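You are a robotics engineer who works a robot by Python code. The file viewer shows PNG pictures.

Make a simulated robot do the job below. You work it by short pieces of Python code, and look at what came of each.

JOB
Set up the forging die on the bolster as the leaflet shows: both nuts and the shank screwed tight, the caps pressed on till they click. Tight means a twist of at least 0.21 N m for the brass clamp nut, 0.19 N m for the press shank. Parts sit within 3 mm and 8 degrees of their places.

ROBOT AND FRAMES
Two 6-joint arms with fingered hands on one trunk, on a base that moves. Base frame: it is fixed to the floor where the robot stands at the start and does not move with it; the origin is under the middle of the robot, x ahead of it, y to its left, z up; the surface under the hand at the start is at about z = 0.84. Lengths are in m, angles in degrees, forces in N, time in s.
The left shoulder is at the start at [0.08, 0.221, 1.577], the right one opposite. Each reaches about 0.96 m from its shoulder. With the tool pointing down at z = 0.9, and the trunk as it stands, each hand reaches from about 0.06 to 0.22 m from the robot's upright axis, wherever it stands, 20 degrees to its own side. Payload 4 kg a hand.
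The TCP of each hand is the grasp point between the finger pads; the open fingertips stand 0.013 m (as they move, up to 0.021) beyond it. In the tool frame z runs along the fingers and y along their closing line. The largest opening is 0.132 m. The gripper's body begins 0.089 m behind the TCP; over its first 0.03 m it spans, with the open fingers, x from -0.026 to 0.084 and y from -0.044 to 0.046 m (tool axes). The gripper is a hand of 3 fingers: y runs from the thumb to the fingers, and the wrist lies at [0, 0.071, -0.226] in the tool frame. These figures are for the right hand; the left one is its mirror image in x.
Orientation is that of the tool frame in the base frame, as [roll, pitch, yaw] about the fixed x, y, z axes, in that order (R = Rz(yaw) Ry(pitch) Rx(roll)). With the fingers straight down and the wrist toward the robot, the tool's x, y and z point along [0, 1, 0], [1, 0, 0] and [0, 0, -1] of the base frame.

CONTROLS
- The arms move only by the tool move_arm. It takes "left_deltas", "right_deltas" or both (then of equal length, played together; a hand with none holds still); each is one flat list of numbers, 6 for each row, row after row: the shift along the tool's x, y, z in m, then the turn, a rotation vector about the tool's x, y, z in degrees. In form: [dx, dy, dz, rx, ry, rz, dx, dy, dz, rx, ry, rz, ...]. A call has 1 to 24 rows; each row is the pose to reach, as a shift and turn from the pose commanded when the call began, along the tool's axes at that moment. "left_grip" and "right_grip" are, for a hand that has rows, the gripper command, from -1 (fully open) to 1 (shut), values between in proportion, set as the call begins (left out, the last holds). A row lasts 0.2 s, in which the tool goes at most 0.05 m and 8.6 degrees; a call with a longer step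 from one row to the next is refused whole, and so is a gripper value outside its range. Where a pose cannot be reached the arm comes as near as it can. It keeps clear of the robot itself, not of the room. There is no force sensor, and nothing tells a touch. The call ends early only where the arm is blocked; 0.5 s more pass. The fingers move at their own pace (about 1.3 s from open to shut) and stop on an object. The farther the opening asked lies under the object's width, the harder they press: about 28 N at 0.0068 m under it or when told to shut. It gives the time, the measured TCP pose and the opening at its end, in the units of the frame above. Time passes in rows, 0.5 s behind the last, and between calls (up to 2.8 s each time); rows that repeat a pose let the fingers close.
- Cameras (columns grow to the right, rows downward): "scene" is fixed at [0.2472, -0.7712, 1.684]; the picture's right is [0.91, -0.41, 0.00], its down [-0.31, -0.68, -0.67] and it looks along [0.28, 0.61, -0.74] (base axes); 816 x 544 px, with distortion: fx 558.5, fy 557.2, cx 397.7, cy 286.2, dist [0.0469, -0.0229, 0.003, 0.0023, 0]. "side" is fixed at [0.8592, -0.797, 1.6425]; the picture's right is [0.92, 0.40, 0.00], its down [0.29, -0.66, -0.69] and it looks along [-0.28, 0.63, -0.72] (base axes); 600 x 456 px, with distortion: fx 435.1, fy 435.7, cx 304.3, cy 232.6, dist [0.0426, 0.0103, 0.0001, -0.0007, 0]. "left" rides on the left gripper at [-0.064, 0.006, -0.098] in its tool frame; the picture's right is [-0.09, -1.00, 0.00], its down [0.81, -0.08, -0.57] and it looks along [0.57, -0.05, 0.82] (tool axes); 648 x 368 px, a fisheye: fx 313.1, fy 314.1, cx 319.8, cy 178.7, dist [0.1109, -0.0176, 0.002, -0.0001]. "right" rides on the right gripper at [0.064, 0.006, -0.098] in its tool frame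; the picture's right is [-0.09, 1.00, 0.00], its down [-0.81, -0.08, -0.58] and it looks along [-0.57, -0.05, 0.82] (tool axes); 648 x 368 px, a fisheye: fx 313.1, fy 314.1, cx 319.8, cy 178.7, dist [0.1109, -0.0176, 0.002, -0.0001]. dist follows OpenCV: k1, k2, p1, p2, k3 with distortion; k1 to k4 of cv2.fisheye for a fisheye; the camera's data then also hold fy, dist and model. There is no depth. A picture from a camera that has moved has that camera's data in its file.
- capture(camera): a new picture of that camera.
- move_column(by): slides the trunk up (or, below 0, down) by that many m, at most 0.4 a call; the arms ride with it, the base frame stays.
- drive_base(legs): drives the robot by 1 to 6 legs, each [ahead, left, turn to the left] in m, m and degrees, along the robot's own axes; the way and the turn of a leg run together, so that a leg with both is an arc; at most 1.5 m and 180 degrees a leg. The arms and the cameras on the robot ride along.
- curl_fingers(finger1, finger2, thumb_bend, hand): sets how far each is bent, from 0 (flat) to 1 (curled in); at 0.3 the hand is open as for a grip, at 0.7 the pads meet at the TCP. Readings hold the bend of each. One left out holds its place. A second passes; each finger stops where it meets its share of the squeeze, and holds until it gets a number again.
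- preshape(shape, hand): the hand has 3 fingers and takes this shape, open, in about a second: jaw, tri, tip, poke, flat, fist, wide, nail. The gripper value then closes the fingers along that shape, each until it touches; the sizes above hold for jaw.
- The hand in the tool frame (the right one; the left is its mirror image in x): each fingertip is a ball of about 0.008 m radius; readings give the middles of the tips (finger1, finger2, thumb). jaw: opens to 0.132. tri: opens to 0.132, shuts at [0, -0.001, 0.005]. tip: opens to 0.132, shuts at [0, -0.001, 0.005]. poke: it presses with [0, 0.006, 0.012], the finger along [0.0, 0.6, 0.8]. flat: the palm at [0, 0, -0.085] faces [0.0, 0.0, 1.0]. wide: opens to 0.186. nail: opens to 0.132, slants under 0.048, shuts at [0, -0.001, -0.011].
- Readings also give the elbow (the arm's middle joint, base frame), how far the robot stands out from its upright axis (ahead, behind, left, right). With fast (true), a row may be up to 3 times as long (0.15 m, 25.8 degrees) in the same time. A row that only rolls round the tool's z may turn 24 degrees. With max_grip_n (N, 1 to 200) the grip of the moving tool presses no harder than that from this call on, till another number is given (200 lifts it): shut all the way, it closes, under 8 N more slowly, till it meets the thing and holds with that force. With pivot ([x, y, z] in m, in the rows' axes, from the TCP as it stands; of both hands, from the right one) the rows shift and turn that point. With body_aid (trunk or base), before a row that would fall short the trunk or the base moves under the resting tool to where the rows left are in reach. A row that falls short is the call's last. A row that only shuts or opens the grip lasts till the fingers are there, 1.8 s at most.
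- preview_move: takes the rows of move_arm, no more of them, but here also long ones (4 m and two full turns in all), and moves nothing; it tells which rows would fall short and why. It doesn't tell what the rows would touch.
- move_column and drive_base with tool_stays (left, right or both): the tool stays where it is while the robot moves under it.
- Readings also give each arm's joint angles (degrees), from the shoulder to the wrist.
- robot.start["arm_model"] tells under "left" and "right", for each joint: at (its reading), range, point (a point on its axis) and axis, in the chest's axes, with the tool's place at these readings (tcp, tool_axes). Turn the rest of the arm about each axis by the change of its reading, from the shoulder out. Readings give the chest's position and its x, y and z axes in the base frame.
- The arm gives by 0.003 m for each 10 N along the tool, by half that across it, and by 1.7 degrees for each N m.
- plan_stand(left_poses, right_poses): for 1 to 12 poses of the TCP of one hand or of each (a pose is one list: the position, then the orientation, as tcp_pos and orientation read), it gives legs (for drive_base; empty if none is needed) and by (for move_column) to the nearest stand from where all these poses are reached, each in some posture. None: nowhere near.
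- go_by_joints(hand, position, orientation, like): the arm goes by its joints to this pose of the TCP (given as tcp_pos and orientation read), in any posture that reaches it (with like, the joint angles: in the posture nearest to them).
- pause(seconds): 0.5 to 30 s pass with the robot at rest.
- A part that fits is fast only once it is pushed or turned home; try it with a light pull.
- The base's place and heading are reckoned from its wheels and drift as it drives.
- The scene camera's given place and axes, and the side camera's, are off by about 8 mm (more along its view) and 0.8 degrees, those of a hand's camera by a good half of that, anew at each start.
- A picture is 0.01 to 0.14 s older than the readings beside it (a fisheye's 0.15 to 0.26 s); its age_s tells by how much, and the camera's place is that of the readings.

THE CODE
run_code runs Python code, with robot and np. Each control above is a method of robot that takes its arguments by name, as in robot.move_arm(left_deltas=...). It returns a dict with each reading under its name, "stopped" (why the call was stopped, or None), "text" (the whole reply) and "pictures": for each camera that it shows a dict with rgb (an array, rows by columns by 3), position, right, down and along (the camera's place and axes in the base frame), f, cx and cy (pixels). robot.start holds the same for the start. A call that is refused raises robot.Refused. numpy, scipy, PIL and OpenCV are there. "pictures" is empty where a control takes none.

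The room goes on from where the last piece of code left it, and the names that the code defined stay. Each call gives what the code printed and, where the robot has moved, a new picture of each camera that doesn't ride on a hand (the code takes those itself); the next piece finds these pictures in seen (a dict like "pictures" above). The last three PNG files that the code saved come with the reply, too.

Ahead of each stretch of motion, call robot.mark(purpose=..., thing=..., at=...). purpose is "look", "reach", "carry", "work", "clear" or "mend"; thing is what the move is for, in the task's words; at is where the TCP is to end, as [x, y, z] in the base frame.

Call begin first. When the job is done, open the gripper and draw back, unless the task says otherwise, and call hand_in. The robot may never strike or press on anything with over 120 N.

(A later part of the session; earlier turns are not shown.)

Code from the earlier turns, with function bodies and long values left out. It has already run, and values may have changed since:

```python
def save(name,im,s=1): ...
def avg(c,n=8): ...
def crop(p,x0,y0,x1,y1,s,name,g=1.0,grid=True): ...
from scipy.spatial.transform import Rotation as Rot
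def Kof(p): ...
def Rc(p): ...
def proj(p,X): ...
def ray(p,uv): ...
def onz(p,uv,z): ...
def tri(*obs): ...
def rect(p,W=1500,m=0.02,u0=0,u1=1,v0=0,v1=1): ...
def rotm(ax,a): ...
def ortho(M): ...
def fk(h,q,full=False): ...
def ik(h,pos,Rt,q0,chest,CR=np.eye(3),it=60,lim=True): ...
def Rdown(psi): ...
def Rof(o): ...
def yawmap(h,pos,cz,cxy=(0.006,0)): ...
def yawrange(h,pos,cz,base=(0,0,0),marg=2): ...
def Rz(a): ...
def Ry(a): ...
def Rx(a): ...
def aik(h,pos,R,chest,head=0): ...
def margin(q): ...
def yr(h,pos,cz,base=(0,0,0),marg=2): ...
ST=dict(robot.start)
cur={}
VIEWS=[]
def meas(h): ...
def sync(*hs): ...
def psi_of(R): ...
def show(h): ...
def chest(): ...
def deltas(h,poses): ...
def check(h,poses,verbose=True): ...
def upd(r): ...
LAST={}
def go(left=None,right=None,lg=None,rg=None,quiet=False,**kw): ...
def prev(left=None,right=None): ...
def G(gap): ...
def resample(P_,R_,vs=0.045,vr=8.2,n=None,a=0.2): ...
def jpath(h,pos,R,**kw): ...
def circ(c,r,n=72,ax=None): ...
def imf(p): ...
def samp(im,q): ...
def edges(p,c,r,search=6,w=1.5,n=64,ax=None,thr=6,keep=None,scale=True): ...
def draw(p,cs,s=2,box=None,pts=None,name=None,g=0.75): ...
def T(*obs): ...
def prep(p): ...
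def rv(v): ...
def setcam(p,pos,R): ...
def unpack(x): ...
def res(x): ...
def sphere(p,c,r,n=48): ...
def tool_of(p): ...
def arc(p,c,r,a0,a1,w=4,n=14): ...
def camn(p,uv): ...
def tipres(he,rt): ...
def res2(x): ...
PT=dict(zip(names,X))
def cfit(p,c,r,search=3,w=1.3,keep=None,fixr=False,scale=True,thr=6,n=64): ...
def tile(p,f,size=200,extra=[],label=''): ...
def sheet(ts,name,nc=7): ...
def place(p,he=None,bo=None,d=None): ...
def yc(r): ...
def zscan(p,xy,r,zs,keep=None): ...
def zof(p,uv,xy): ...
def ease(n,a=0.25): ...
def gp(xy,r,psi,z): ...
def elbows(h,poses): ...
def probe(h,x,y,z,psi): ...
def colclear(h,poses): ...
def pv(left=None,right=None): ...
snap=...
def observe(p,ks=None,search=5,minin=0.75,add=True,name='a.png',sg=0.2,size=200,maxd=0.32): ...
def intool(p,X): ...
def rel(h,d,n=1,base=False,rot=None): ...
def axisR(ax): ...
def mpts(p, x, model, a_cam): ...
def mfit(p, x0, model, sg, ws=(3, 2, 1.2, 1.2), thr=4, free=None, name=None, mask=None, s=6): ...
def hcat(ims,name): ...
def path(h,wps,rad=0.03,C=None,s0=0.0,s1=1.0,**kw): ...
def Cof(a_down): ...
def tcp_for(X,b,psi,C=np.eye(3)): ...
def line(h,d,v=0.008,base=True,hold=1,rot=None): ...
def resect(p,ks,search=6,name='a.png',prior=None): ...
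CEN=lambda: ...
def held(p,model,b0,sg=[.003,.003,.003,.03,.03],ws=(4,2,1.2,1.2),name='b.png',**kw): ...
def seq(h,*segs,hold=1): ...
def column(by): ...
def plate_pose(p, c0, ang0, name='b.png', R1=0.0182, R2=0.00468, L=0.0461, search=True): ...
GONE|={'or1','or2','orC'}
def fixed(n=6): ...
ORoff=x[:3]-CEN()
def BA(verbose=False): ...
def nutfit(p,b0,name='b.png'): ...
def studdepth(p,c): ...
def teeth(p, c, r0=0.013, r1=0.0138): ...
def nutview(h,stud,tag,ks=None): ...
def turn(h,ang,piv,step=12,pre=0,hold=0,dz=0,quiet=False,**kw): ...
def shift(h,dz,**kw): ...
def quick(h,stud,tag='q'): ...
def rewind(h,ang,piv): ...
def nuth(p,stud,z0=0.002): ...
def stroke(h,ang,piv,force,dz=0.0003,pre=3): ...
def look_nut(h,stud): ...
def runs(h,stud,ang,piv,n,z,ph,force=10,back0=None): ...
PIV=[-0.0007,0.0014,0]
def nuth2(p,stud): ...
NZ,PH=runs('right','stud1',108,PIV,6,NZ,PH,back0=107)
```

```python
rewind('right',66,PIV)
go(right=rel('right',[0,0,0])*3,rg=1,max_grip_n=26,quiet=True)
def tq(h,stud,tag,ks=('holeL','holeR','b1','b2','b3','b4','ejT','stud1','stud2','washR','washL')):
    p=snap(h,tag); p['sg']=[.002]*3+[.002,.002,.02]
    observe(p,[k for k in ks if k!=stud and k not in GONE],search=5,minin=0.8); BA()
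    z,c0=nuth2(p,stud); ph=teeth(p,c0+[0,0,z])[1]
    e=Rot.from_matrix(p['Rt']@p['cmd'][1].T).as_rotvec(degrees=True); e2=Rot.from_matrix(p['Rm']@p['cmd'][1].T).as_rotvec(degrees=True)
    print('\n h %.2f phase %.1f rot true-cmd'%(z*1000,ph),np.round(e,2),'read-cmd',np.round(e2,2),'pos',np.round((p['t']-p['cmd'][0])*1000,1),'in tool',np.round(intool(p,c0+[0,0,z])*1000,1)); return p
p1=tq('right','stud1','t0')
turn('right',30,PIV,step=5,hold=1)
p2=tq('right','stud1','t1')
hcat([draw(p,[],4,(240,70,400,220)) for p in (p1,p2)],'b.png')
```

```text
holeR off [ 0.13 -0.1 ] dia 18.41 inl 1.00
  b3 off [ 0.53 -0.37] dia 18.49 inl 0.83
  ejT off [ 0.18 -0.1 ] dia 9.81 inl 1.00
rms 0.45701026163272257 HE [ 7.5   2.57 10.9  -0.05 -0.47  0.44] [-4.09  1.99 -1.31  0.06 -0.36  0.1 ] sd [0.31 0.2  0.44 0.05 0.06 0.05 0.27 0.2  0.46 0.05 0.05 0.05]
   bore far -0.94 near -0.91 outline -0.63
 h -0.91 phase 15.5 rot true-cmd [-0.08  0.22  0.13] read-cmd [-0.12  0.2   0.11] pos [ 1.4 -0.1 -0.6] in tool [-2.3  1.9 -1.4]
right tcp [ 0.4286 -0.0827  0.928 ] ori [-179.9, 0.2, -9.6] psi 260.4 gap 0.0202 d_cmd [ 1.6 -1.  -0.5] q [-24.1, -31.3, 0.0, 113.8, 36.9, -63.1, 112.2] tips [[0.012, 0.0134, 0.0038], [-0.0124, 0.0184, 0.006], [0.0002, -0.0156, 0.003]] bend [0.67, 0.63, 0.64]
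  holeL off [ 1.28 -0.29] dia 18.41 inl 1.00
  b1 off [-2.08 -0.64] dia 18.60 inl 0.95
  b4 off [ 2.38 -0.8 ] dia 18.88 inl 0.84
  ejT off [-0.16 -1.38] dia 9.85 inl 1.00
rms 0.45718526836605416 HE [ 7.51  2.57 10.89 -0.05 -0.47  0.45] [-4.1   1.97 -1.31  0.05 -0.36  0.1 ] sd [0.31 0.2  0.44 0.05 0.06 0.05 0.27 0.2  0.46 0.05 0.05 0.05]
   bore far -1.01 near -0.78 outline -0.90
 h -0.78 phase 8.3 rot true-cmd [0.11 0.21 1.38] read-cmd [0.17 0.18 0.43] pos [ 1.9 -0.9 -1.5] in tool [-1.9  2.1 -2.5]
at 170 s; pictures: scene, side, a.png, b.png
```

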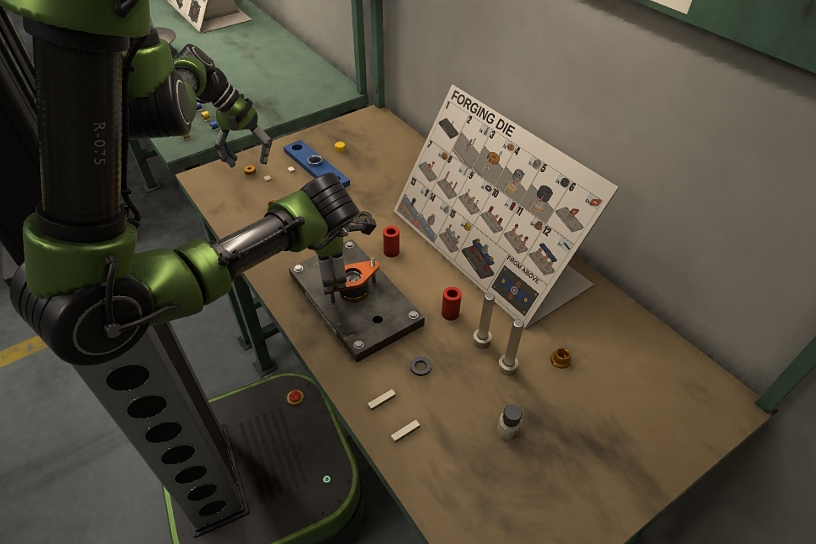

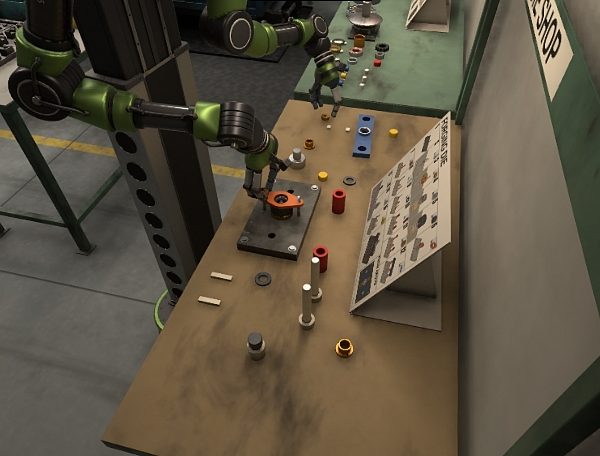

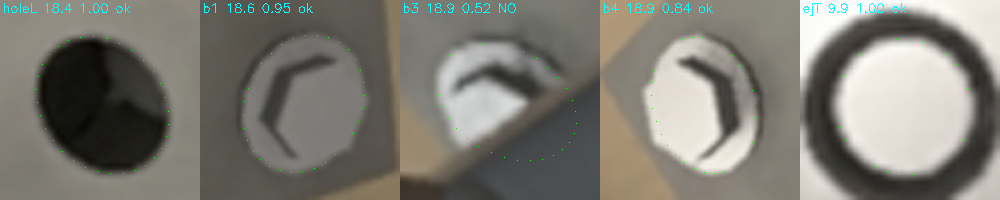

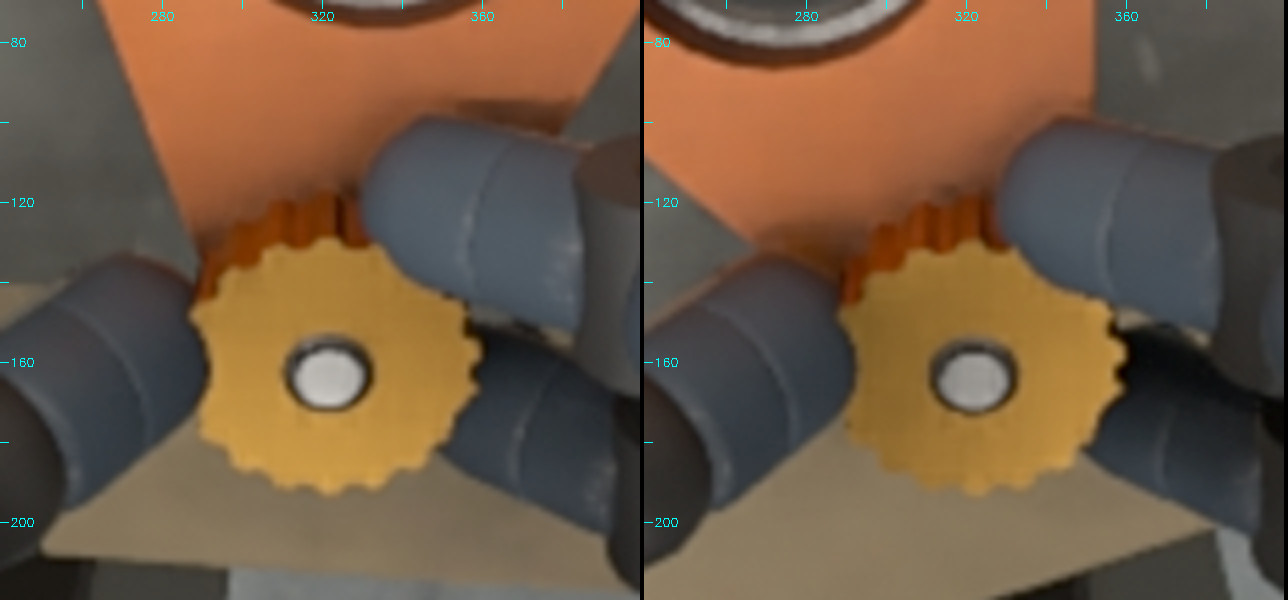

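```python
turn('right',30,[-0.0015,0.0018,0],step=5,hold=2)
p3=tq('right','stud1','t2')
hcat([draw(p,[],4,(240,70,400,220)) for p in (p2,p3)],'b.png')
```

```text
right tcp [ 0.43   -0.0843  0.928 ] ori [179.9, 0.0, -39.7] psi 230.3 gap 0.0203 d_cmd [ 2.4 -1.5 -0.5] q [-34.4, -34.7, 0.0, 115.4, 15.0, -42.9, 156.5] tips [[0.012, 0.0134, 0.0038], [-0.0124, 0.0184, 0.006], [0.0002, -0.0156, 0.003]] bend [0.67, 0.63, 0.64]
  holeL off [-0.25 -0.93] dia 18.03 inl 0.94
  b4 off [-0.59 -1.16] dia 18.59 inl 0.81
  ejT off [-0.37 -0.56] dia 9.91 inl 1.00
  stud2 off [-0.59 -0.63] dia 5.95 inl 1.00
rms 0.454932729611405 HE [ 7.5   2.57 10.9  -0.05 -0.47  0.44] [-4.08  1.97 -1.31  0.05 -0.36  0.1 ] sd [0.31 0.2  0.43 0.05 0.06 0.05 0.27 0.2  0.45 0.05 0.05 0.05]
   bore far -1.17 near -1.09 outline -0.95
 h -1.09 phase 16.2 rot true-cmd [0.02 0.08 0.37] read-cmd [-0.02  0.08  0.38] pos [ 1.8 -1.6 -0.3] in tool [-2.7  1.9 -1. ]
at 171 s; pictures: scene, side, a.png, b.png
```

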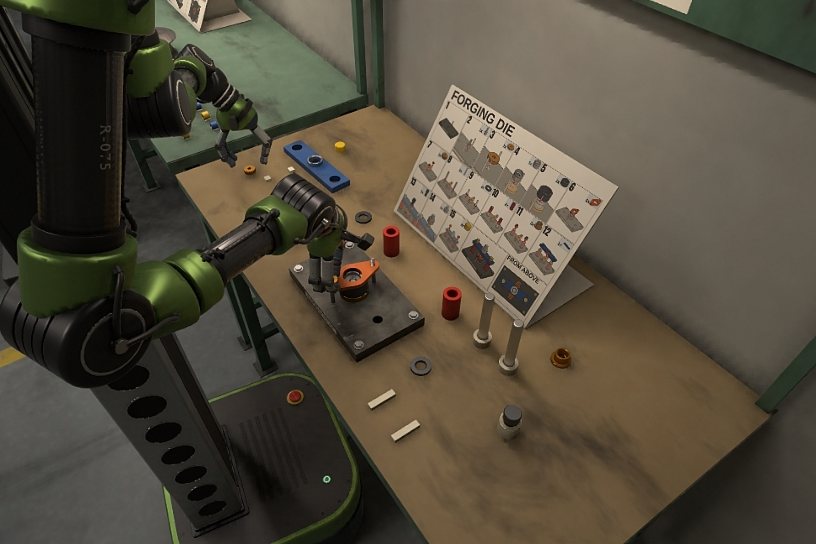

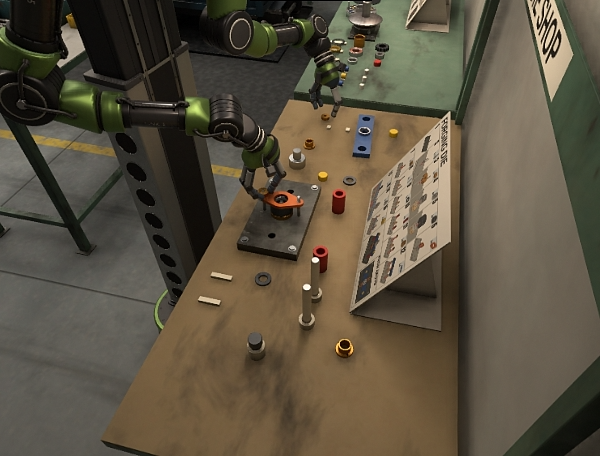

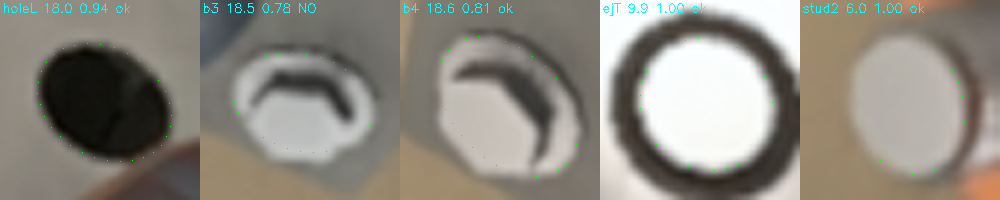

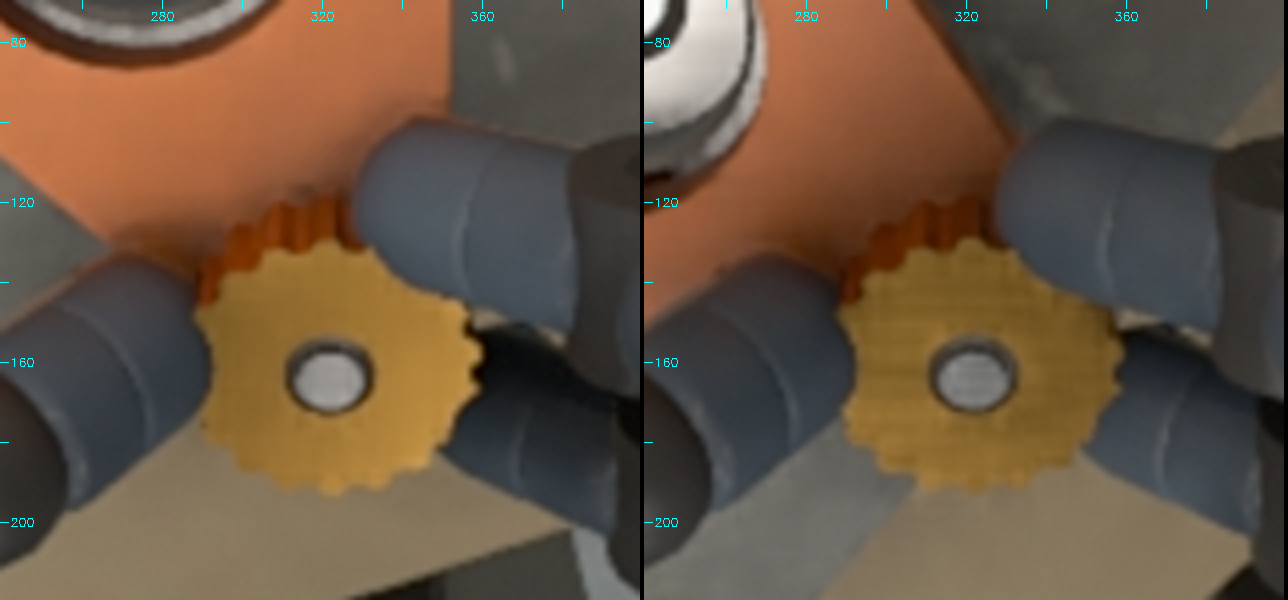

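```python
def turn(h,ang,piv,step=12,pre=0,hold=0,dz=0,dxy=(0,0),quiet=False,**kw):
    n=int(np.ceil(abs(ang)/step)); S_=[0]*pre+list(np.arange(1,n+1)/n)+[1]*hold; sh=np.array([*dxy,dz],float)
    d=[]
    for s in S_: d+=[*map(float,sh*min(1,s*2)),0,0,float(ang*s)]
    p,R=cur[h]; piv=np.array(piv,float); R2=R@Rz(ang)
    r=upd(robot.move_arm(**{h+'_deltas':d},pivot=[float(v) for v in piv],**kw)); LAST['r']=r
    cur[h]=(p+R@(piv+sh)-R2@piv,R2)
    if r['stopped'] or 'short' in r['text']: print(r['text'])
    if not quiet: show(h)
    return r
B0=np.array([-0.0003,0.0013,-0.0005])
def look_nut(h,stud):
    p=snap(h,'q',n=3); z,c0=nuth2(p,stud); c=c0+[0,0,z]; ph=teeth(p,c)[1]
    look_nut.im=draw(p,[(c,.00428),(c0,.003),(c,.0138)],4,(260,90,380,200)); look_nut.b=intool(p,c)
    print('  h %.2f phase %.1f in tool'%(z*1000,ph),np.round(look_nut.b*1000,1),'psi read-cmd %.2f'%((psi_of(p['Rm'])-psi_of(p['cmd'][1])+180)%360-180),'tips y',[t[1] for t in ST[h+'_fingertips']],'t',ST['clock'])
    return z,ph
def runs(h,stud,ang,n,z,ph,force=12,back0=None,gain=0.6):
    ims=[]; piv=[B0[0],B0[1],0]
    for i in range(n):
        e=np.clip((look_nut.b-B0)*[gain,gain,0.3],-0.002,0.002)
        turn(h,-(back0 if (i==0 and back0) else ang),piv,step=20,pre=1,dxy=e[:2],dz=e[2],quiet=True,**{h+'_grip':G(0.038)})
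        stroke(h,ang,piv,force,dz=0.00034,pre=2)
        if LAST['r']['stopped']: break
        z2,ph2=look_nut(h,stud); ims.append(look_nut.im); slip=((ph2-(ph-ang))+4)%20-4; dzz=z-z2; z,ph=z2,ph2; print('      slip %.1f sink %.2f'%(slip,dzz*1000))
        if (slip>5 and dzz<0.00025) or dzz<0.0001: break
    hcat(ims[-3:],'b.png'); show(h); return z,ph
look_nut.b=np.array([-0.0027,0.0019,-0.001])
NZ,PH=runs('right','stud1',107,4,-0.00109,16.2,back0=102,gain=0.8)
```

```text
bore far -1.39 near -1.31 outline -1.31  h -1.31 phase 13.7 in tool [ 0.4  1.5 -0.2] psi read-cmd -0.09 tips y [0.0166, 0.0166, -0.0176] t 177.9
      slip 4.5 sink 0.22
   bore far -1.70 near -1.70 outline -1.72  h -1.70 phase 8.7 in tool [ 0.5  1.2 -0.8] psi read-cmd 0.18 tips y [0.0154, 0.0167, -0.0177] t 184.2
      slip 2.0 sink 0.40
   bore far -1.83 near -2.25 outline -1.87  h -2.25 phase 4.5 in tool [-0.5  0.5  0.7] psi read-cmd 0.02 tips y [0.0143, 0.0147, -0.0169] t 190.4
      slip 2.7 sink 0.54
   bore far -2.03 near -2.79 outline -2.34  h -2.79 phase 18.8 in tool [-0.7  2.   0.5] psi read-cmd 0.19 tips y [0.0173, 0.0182, -0.0177] t 196.7
      slip 1.4 sink 0.55
right tcp [ 0.4275 -0.0831  0.9269] ori [-179.9, 0.3, -44.8] psi 225.2 gap 0.0203 d_cmd [ 0.6 -0.7  0. ] q [-36.9, -35.0, 0.0, 115.4, 8.5, -40.9, 167.4] tips [[0.0113, 0.0173, 0.0032], [-0.012, 0.0182, 0.0056], [0.0001, -0.0177, 0.004]] bend [0.65, 0.64, 0.64]
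at 197 s; pictures: scene, side, b.png
```

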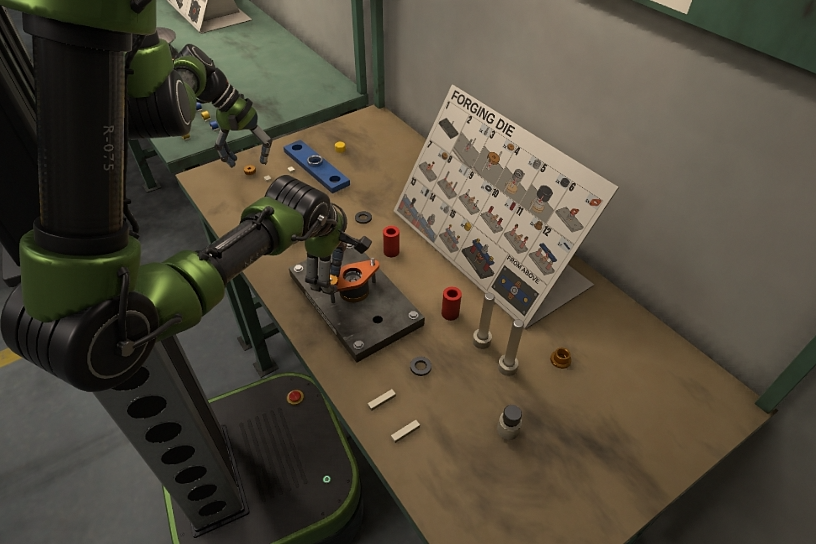

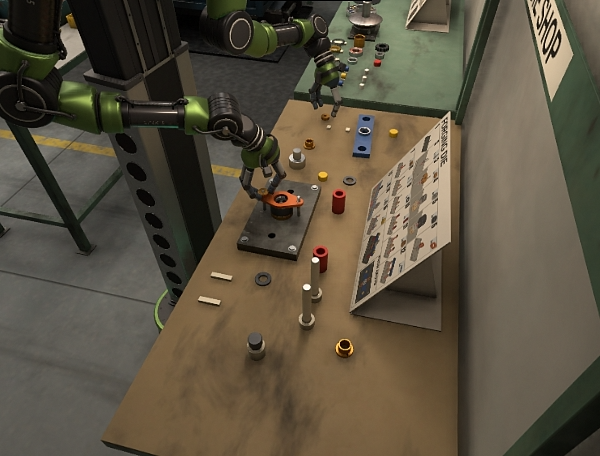

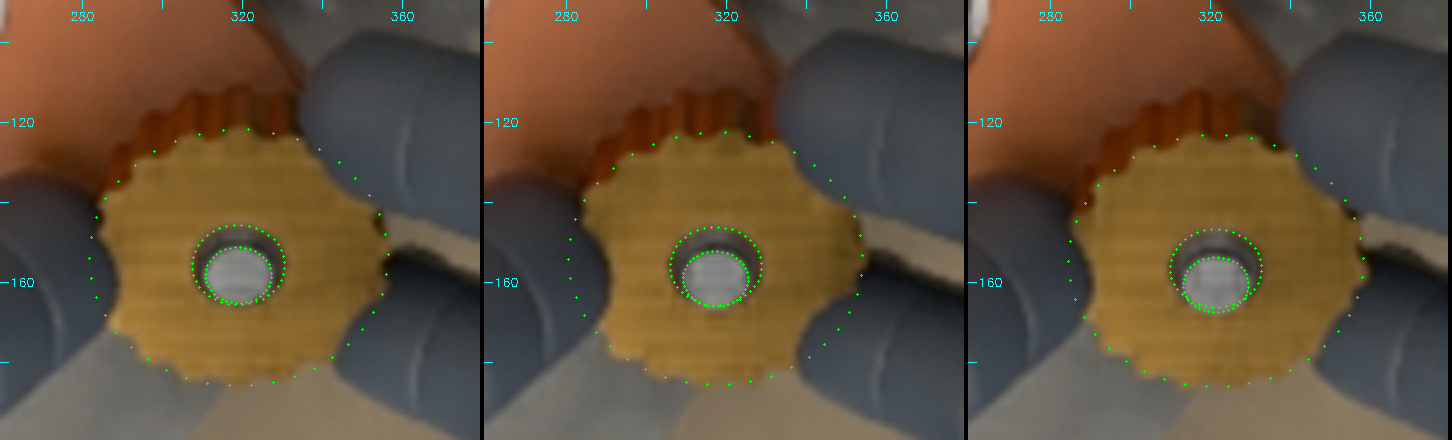

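```python
NZ,PH=runs('right','stud1',108,3,NZ,PH,back0=107,gain=0.5,force=16)
```

```text
bore far -2.05 near -3.14 outline -2.78  h -3.14 phase 10.7 in tool [-0.8  1.4  0.7] psi read-cmd 0.13 tips y [0.0166, 0.0168, -0.018] t 202.7
      slip -0.1 sink 0.35
   bore far -1.74 near -3.76 outline -4.54  h -3.76 phase 13.1 in tool [3.  7.8 3.4] psi read-cmd 0.11 tips y [0.0271, -0.0055, -0.0106] t 213.1
      slip 10.4 sink 0.63
   bore far -2.45 near -3.72 outline -3.49  h -3.72 phase 2.0 in tool [12.1  4.1 -1.3] psi read-cmd 0.99 tips y [0.0239, -0.004, -0.011] t 223.4
      slip -3.1 sink -0.05
right tcp [ 0.4204 -0.0732  0.9259] ori [-179.8, 1.5, -45.0] psi 225.0 gap 0.0079 d_cmd [-5.7 11.8  1.8] q [-37.6, -35.0, 0.0, 114.9, 9.5, -40.4, 168.2] tips [[0.0124, 0.0239, 0.0037], [-0.0126, -0.004, 0.0006], [0.0006, -0.011, 0.0053]] bend [0.61, 0.75, 0.7]
at 223 s; pictures: scene, side, b.png
```

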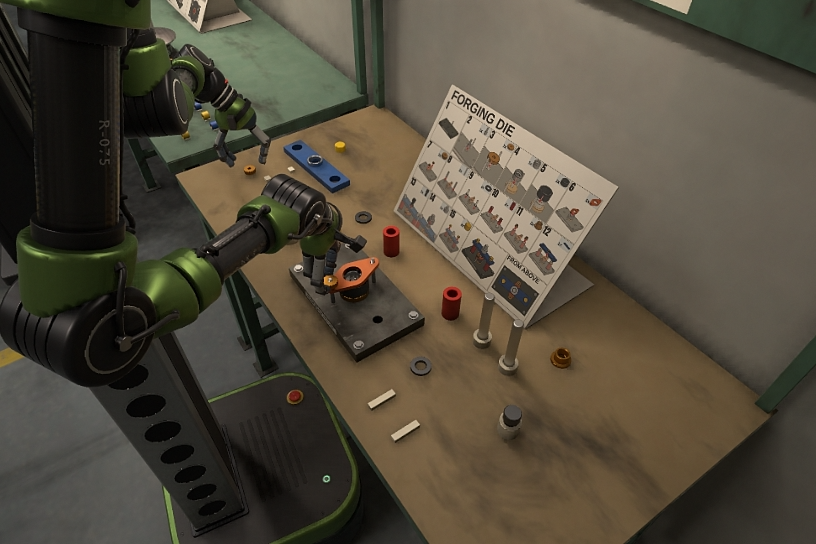

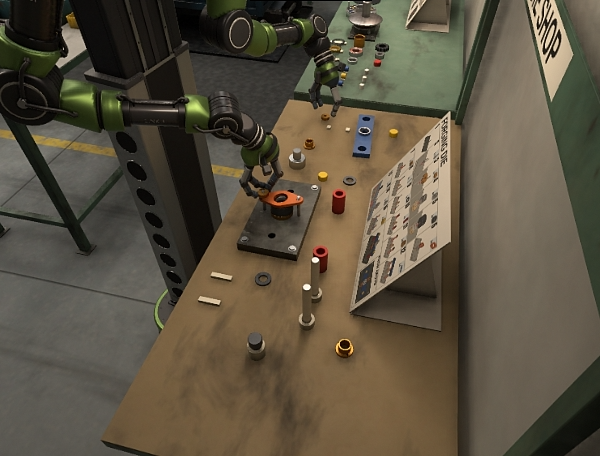

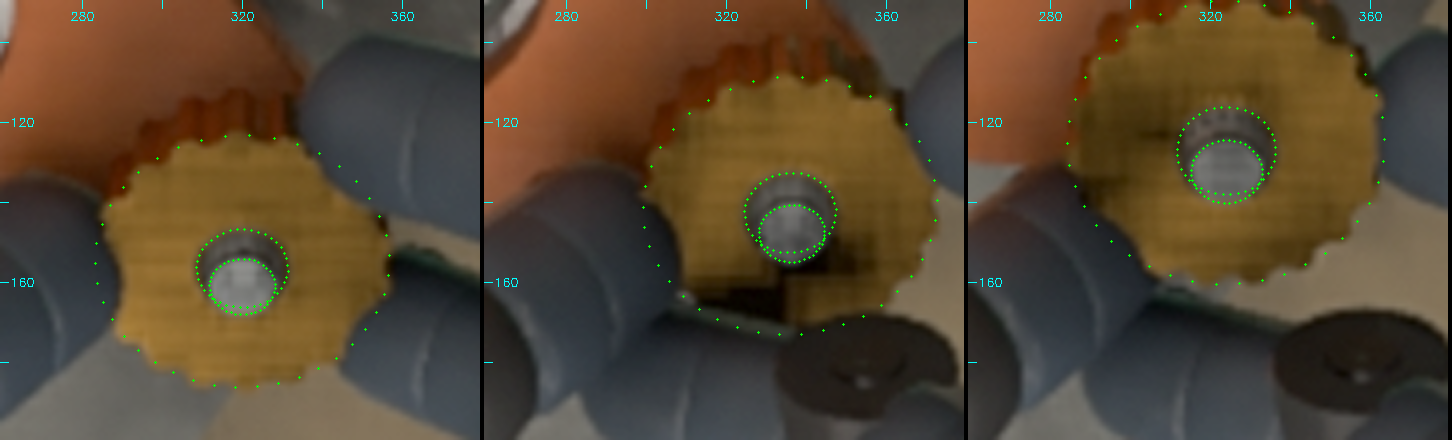

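```python
S,D=fixed(); p=VIEWS[-1]
print(LAST['r']['text'])
i1=draw(S,[(CEN()+ORoff,.0182),(PT['stud2'],.003),(PT['stud1'],.003),([*PT['stud2'][:2],.9132],.0047)],9,(300,235,400,315)); i2=draw(D,[(CEN()+ORoff,.0182),(PT['stud2'],.003),([*PT['stud2'][:2],.9132],.0047)],9,(235,160,315,240))
hcat([i1,i2],'a.png'); draw(p,[(CEN()+ORoff,.0182),(PT['stud2'],.003),([*PT['stud2'][:2],.9132],.0047)],2,name='r.png'); draw(VIEWS[-2],[(CEN()+ORoff,.0182),(PT['stud2'],.003),([*PT['stud2'][:2],.9132],.0047)],2,name='b.png')
```

```text
clock: 223.4
left_tcp_pos: [0.3916, 0.4206, 0.8805]
left_orientation: [-179.6, -0.3, -114.9]
left_finger_gap: 0.0563
left_shape: jaw
left_bend: [0.53, 0.53, 0.53]
left_fingertips: [[-0.0121, 0.0359, 0.0051], [0.0126, 0.0365, 0.0048], [0.0004, -0.0386, 0.0031]]
left_joint angles: [73.2, -19.8, 0.0, 98.7, 39.8, -86.8, 76.7]
left_elbow: [0.2343, 0.132, 1.2131]
right_tcp_pos: [0.4204, -0.0732, 0.9259]
right_orientation: [-179.8, 1.5, -45.0]
right_finger_gap: 0.0079
right_shape: jaw
right_bend: [0.61, 0.75, 0.7]
right_fingertips: [[0.0124, 0.0239, 0.0037], [-0.0126, -0.004, 0.0006], [0.0006, -0.011, 0.0053]]
right_joint angles: [-37.6, -35.0, 0.0, 114.9, 9.5, -40.4, 168.2]
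right_elbow: [0.1152, -0.3334, 1.2453]
right joints allow a turn about the tool's z of: [0.0, -120.0]
trunk travel left (down, up): [-0.829, 0.011]
robot x, y, heading: [0.1793, -0.002, 0.2]
stands out: [0.308, 0.29, 0.51, 0.404]
chest position: [0.1778, 0.0045, 1.5765]
chest axes: [[1.0, -0.0004, 0.0014], [0.0004, 1.0, -0.0048], [-0.0014, 0.0048, 1.0]]
at 223 s; pictures: a.png, r.png, b.png
```

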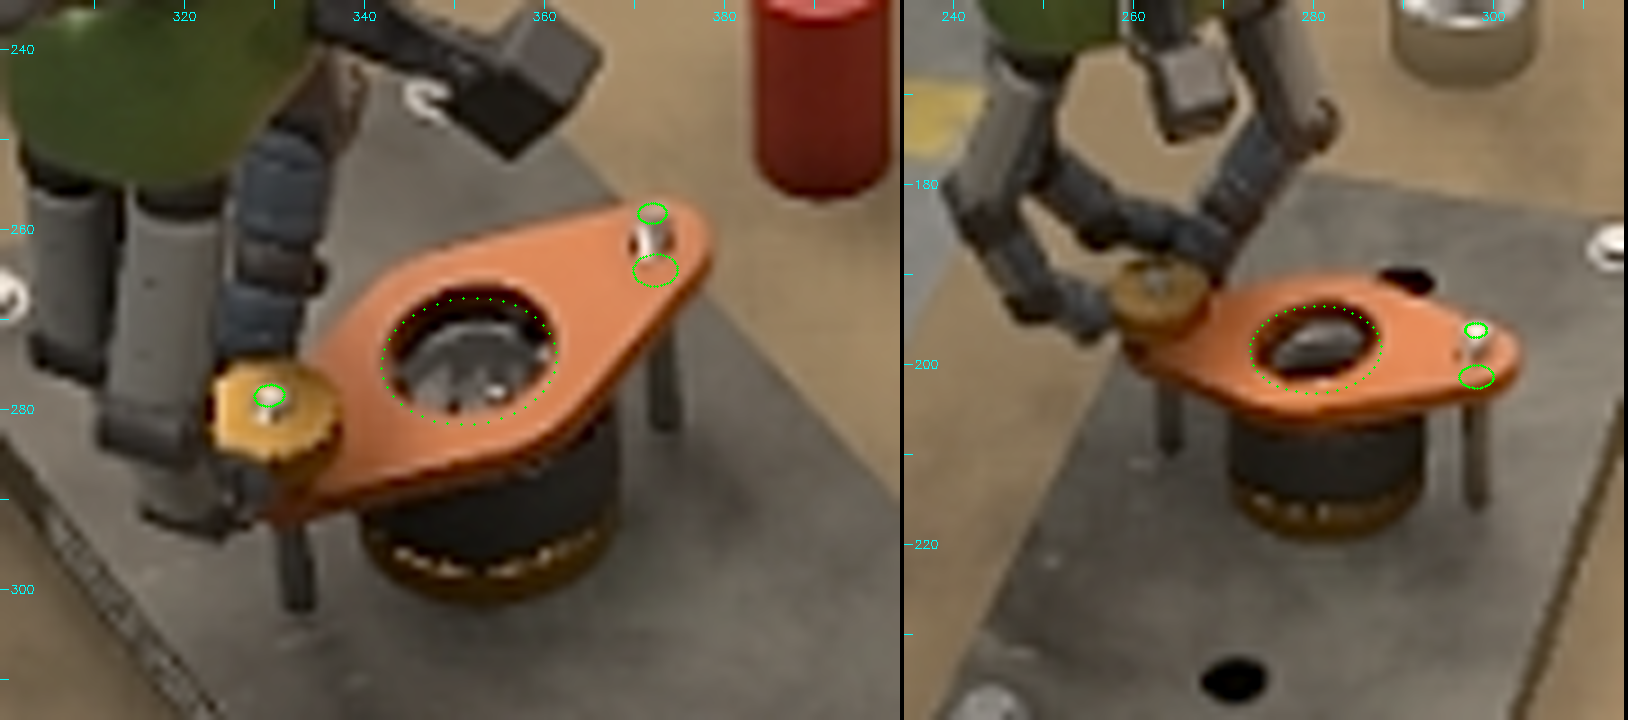

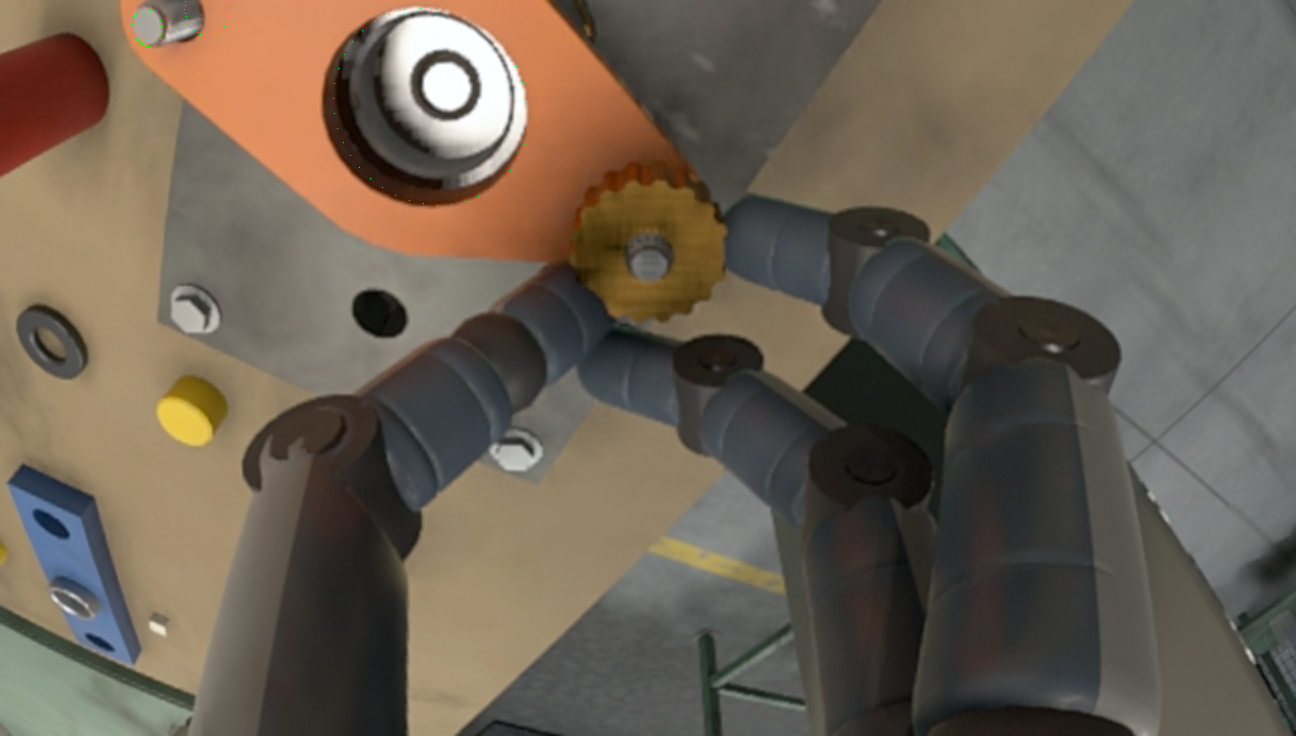

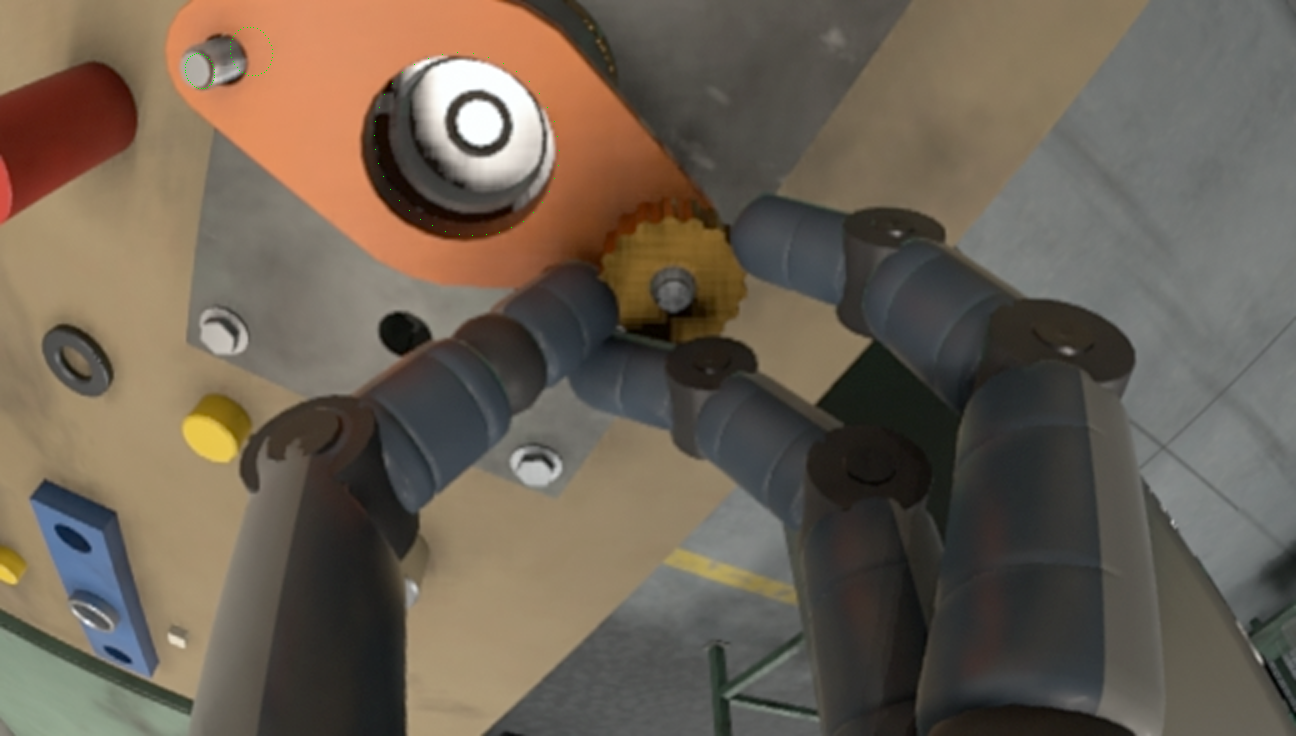

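```python
print(LAST['r']['text'])
print(B0, cur['right'][0], psi_of(cur['right'][1]))
S,D=fixed()
c=CEN()
from PIL import Image
def cropat(p,X,w,h,s):
    uv=proj(p,np.array(X,float)); u,v=np.round(np.ravel(uv)[:2]).astype(int)
    im=Image.fromarray(np.clip(p['rgb'],0,255).astype(np.uint8)).crop((u-w,v-h,u+w,v+h)).resize((2*w*s,2*h*s),Image.LANCZOS); return im
a=cropat(S,[c[0],c[1],0.91],70,50,6); b=cropat(D,[c[0],c[1],0.91],56,40,7)
W=Image.new('RGB',(a.width+b.width,max(a.height,b.height))); W.paste(a,(0,0)); W.paste(b,(a.width,0)); W.save('a.png')
pr=robot.capture(camera='right')['pictures']['right']; Image.fromarray(pr['rgb']).resize((1296,736),Image.LANCZOS).save('b.png')
Image.fromarray(np.clip(S['rgb'],0,255).astype(np.uint8)).resize((1632,1088),Image.LANCZOS).save('c.png')
```

```text
clock: 223.4
left_tcp_pos: [0.3916, 0.4206, 0.8805]
left_orientation: [-179.6, -0.3, -114.9]
left_finger_gap: 0.0563
left_shape: jaw
left_bend: [0.53, 0.53, 0.53]
left_fingertips: [[-0.0121, 0.0359, 0.0051], [0.0126, 0.0365, 0.0048], [0.0004, -0.0386, 0.0031]]
left_joint angles: [73.2, -19.8, 0.0, 98.7, 39.8, -86.8, 76.7]
left_elbow: [0.2343, 0.132, 1.2131]
right_tcp_pos: [0.4204, -0.0732, 0.9259]
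right_orientation: [-179.8, 1.5, -45.0]
right_finger_gap: 0.0079
right_shape: jaw
right_bend: [0.61, 0.75, 0.7]
right_fingertips: [[0.0124, 0.0239, 0.0037], [-0.0126, -0.004, 0.0006], [0.0006, -0.011, 0.0053]]
right_joint angles: [-37.6, -35.0, 0.0, 114.9, 9.5, -40.4, 168.2]
right_elbow: [0.1152, -0.3334, 1.2453]
right joints allow a turn about the tool's z of: [0.0, -120.0]
trunk travel left (down, up): [-0.829, 0.011]
robot x, y, heading: [0.1793, -0.002, 0.2]
stands out: [0.308, 0.29, 0.51, 0.404]
chest position: [0.1778, 0.0045, 1.5765]
chest axes: [[1.0, -0.0004, 0.0014], [0.0004, 1.0, -0.0048], [-0.0014, 0.0048, 1.0]]
[-0.0003  0.0013 -0.0005] [ 0.4261 -0.085   0.9241] 224.0
at 223 s; pictures: a.png, b.png, c.png
```

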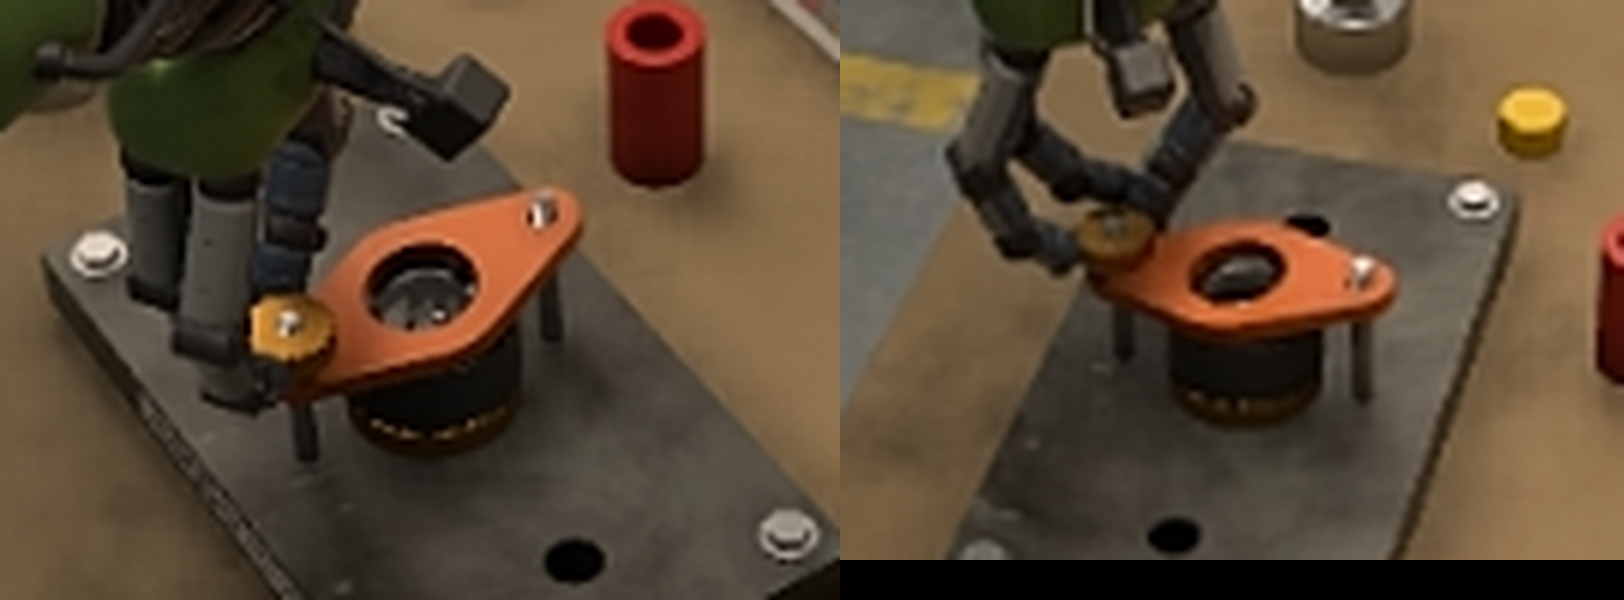

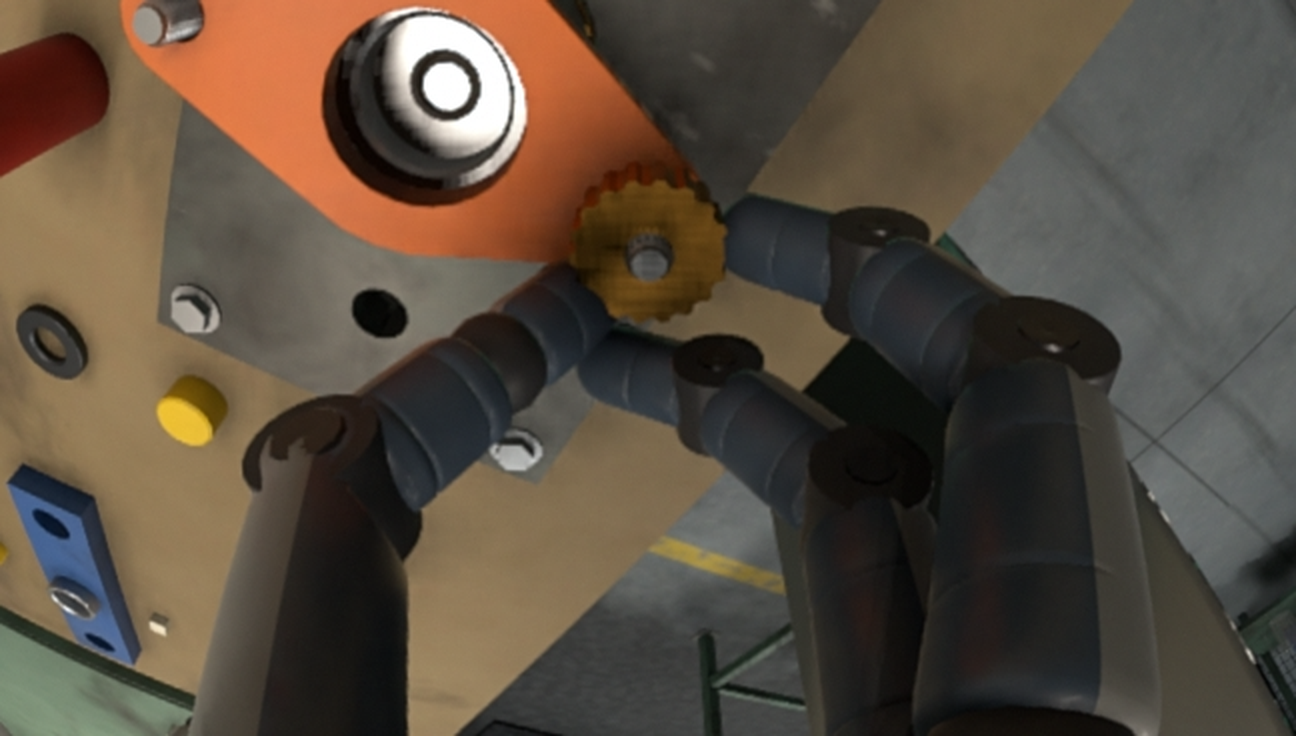

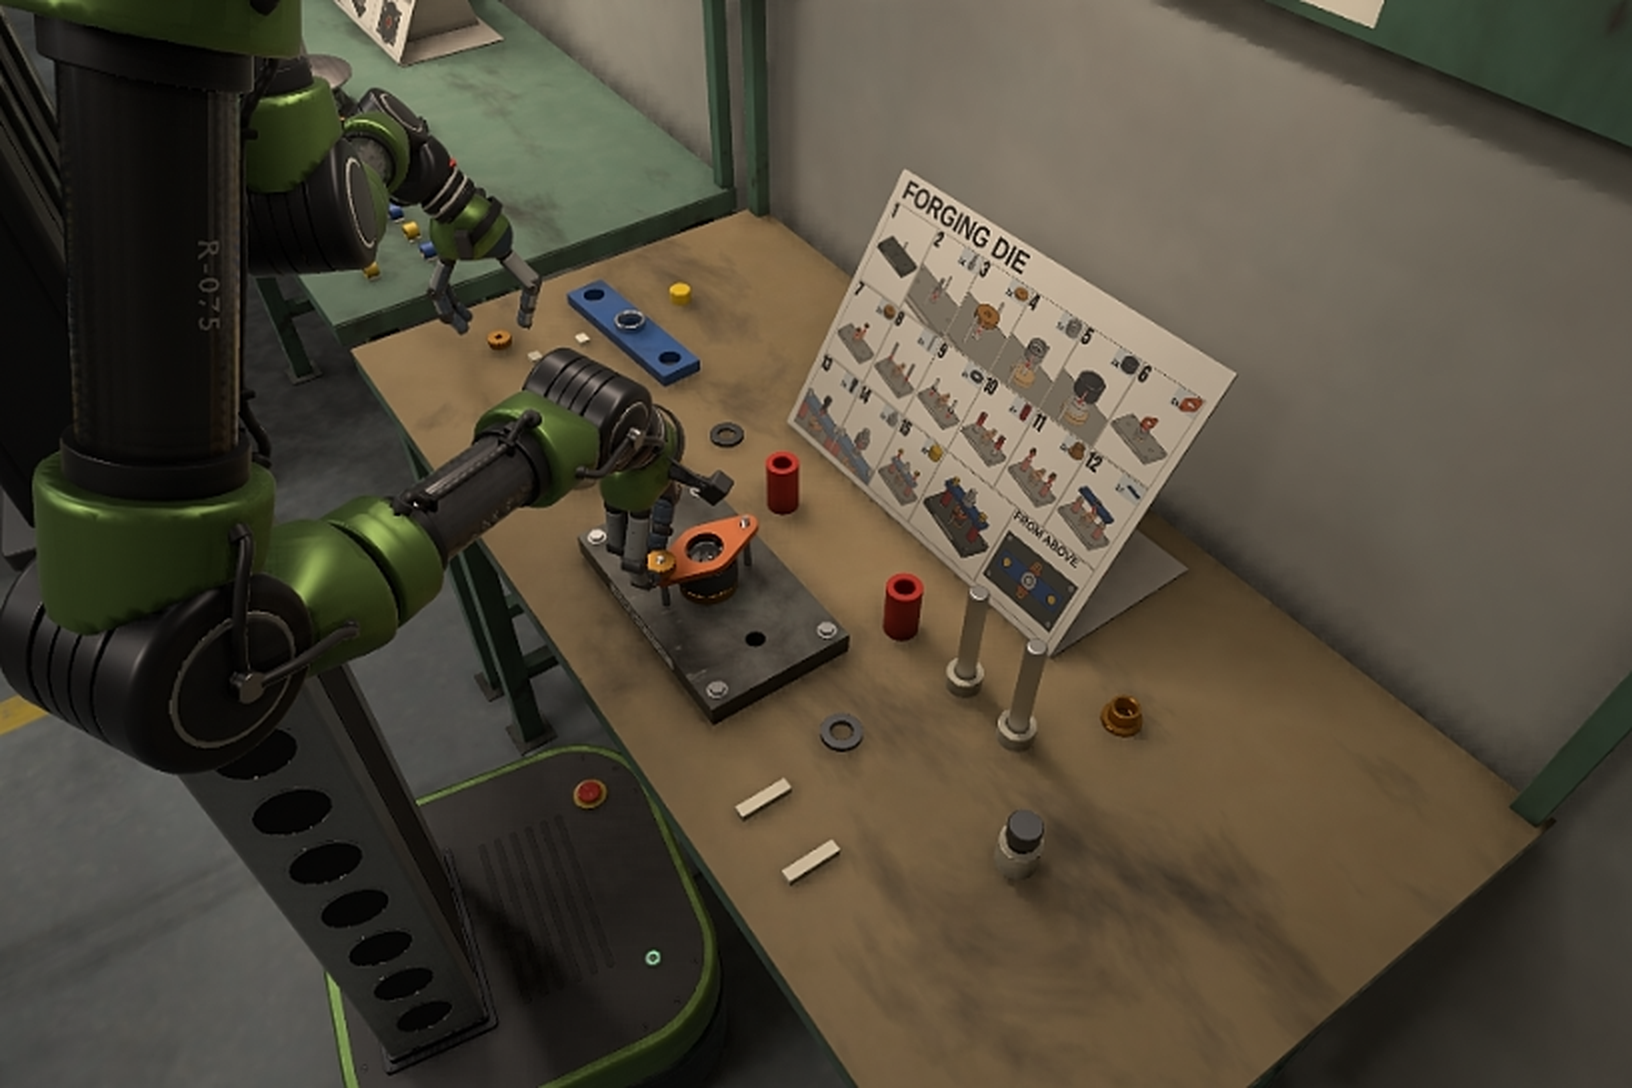

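```python
robot.mark(purpose='mend',thing='brass clamp nut',at=[0.426,-0.085,0.924])
r=upd(robot.move_arm(right_deltas=[0,0,0,0,0,0]*5,right_grip=G(0.046))); LAST['r']=r
print(r['text']); show('right')
S,D=fixed()
a=cropat(S,[c[0],c[1],0.91],70,50,6); b=cropat(D,[c[0],c[1],0.91],56,40,7)
W=Image.new('RGB',(a.width+b.width,max(a.height,b.height))); W.paste(a,(0,0)); W.paste(b,(a.width,0)); W.save('a.png')
p=snap('right','released'); crop(p,0,0,648,368,2,'b.png',grid=False);
```

```text
clock: 225.9
left_tcp_pos: [0.3917, 0.4186, 0.8819]
left_orientation: [-179.6, -0.2, -115.0]
left_finger_gap: 0.0563
left_shape: jaw
left_bend: [0.53, 0.53, 0.53]
left_fingertips: [[-0.0121, 0.0359, 0.0051], [0.0126, 0.0365, 0.0048], [0.0004, -0.0386, 0.0031]]
left_joint angles: [73.3, -19.5, 0.0, 98.3, 39.8, -86.8, 76.6]
left_elbow: [0.2318, 0.1333, 1.2083]
right_tcp_pos: [0.4204, -0.0798, 0.9258]
right_orientation: [179.8, 0.5, -44.8]
right_finger_gap: 0.0464
right_shape: jaw
right_bend: [0.56, 0.56, 0.56]
right_fingertips: [[0.0121, 0.0322, 0.0053], [-0.012, 0.0314, 0.0046], [0.0001, -0.0333, 0.0052]]
right_joint angles: [-37.8, -35.3, 0.0, 115.2, 8.1, -40.6, 168.5]
right_elbow: [0.1125, -0.3359, 1.2478]
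right joints allow a turn about the tool's z of: [0.0, -120.0]
trunk travel left (down, up): [-0.829, 0.011]
robot x, y, heading: [0.1793, -0.002, 0.2]
stands out: [0.307, 0.29, 0.509, 0.409]
chest position: [0.1785, 0.0007, 1.5772]
chest axes: [[1.0, -0.0005, 0.0015], [0.0005, 1.0, -0.0018], [-0.0015, 0.0018, 1.0]]
right tcp [ 0.4204 -0.0798  0.9258] ori [179.8, 0.5, -44.8] psi 225.2 gap 0.0464 d_cmd [-5.7  5.2  1.7] q [-37.8, -35.3, 0.0, 115.2, 8.1, -40.6, 168.5] tips [[0.0121, 0.0322, 0.0053], [-0.012, 0.0314, 0.0046], [0.0001, -0.0333, 0.0052]] bend [0.56, 0.56, 0.56]
at 226 s; pictures: scene, side, a.png, b.png
```

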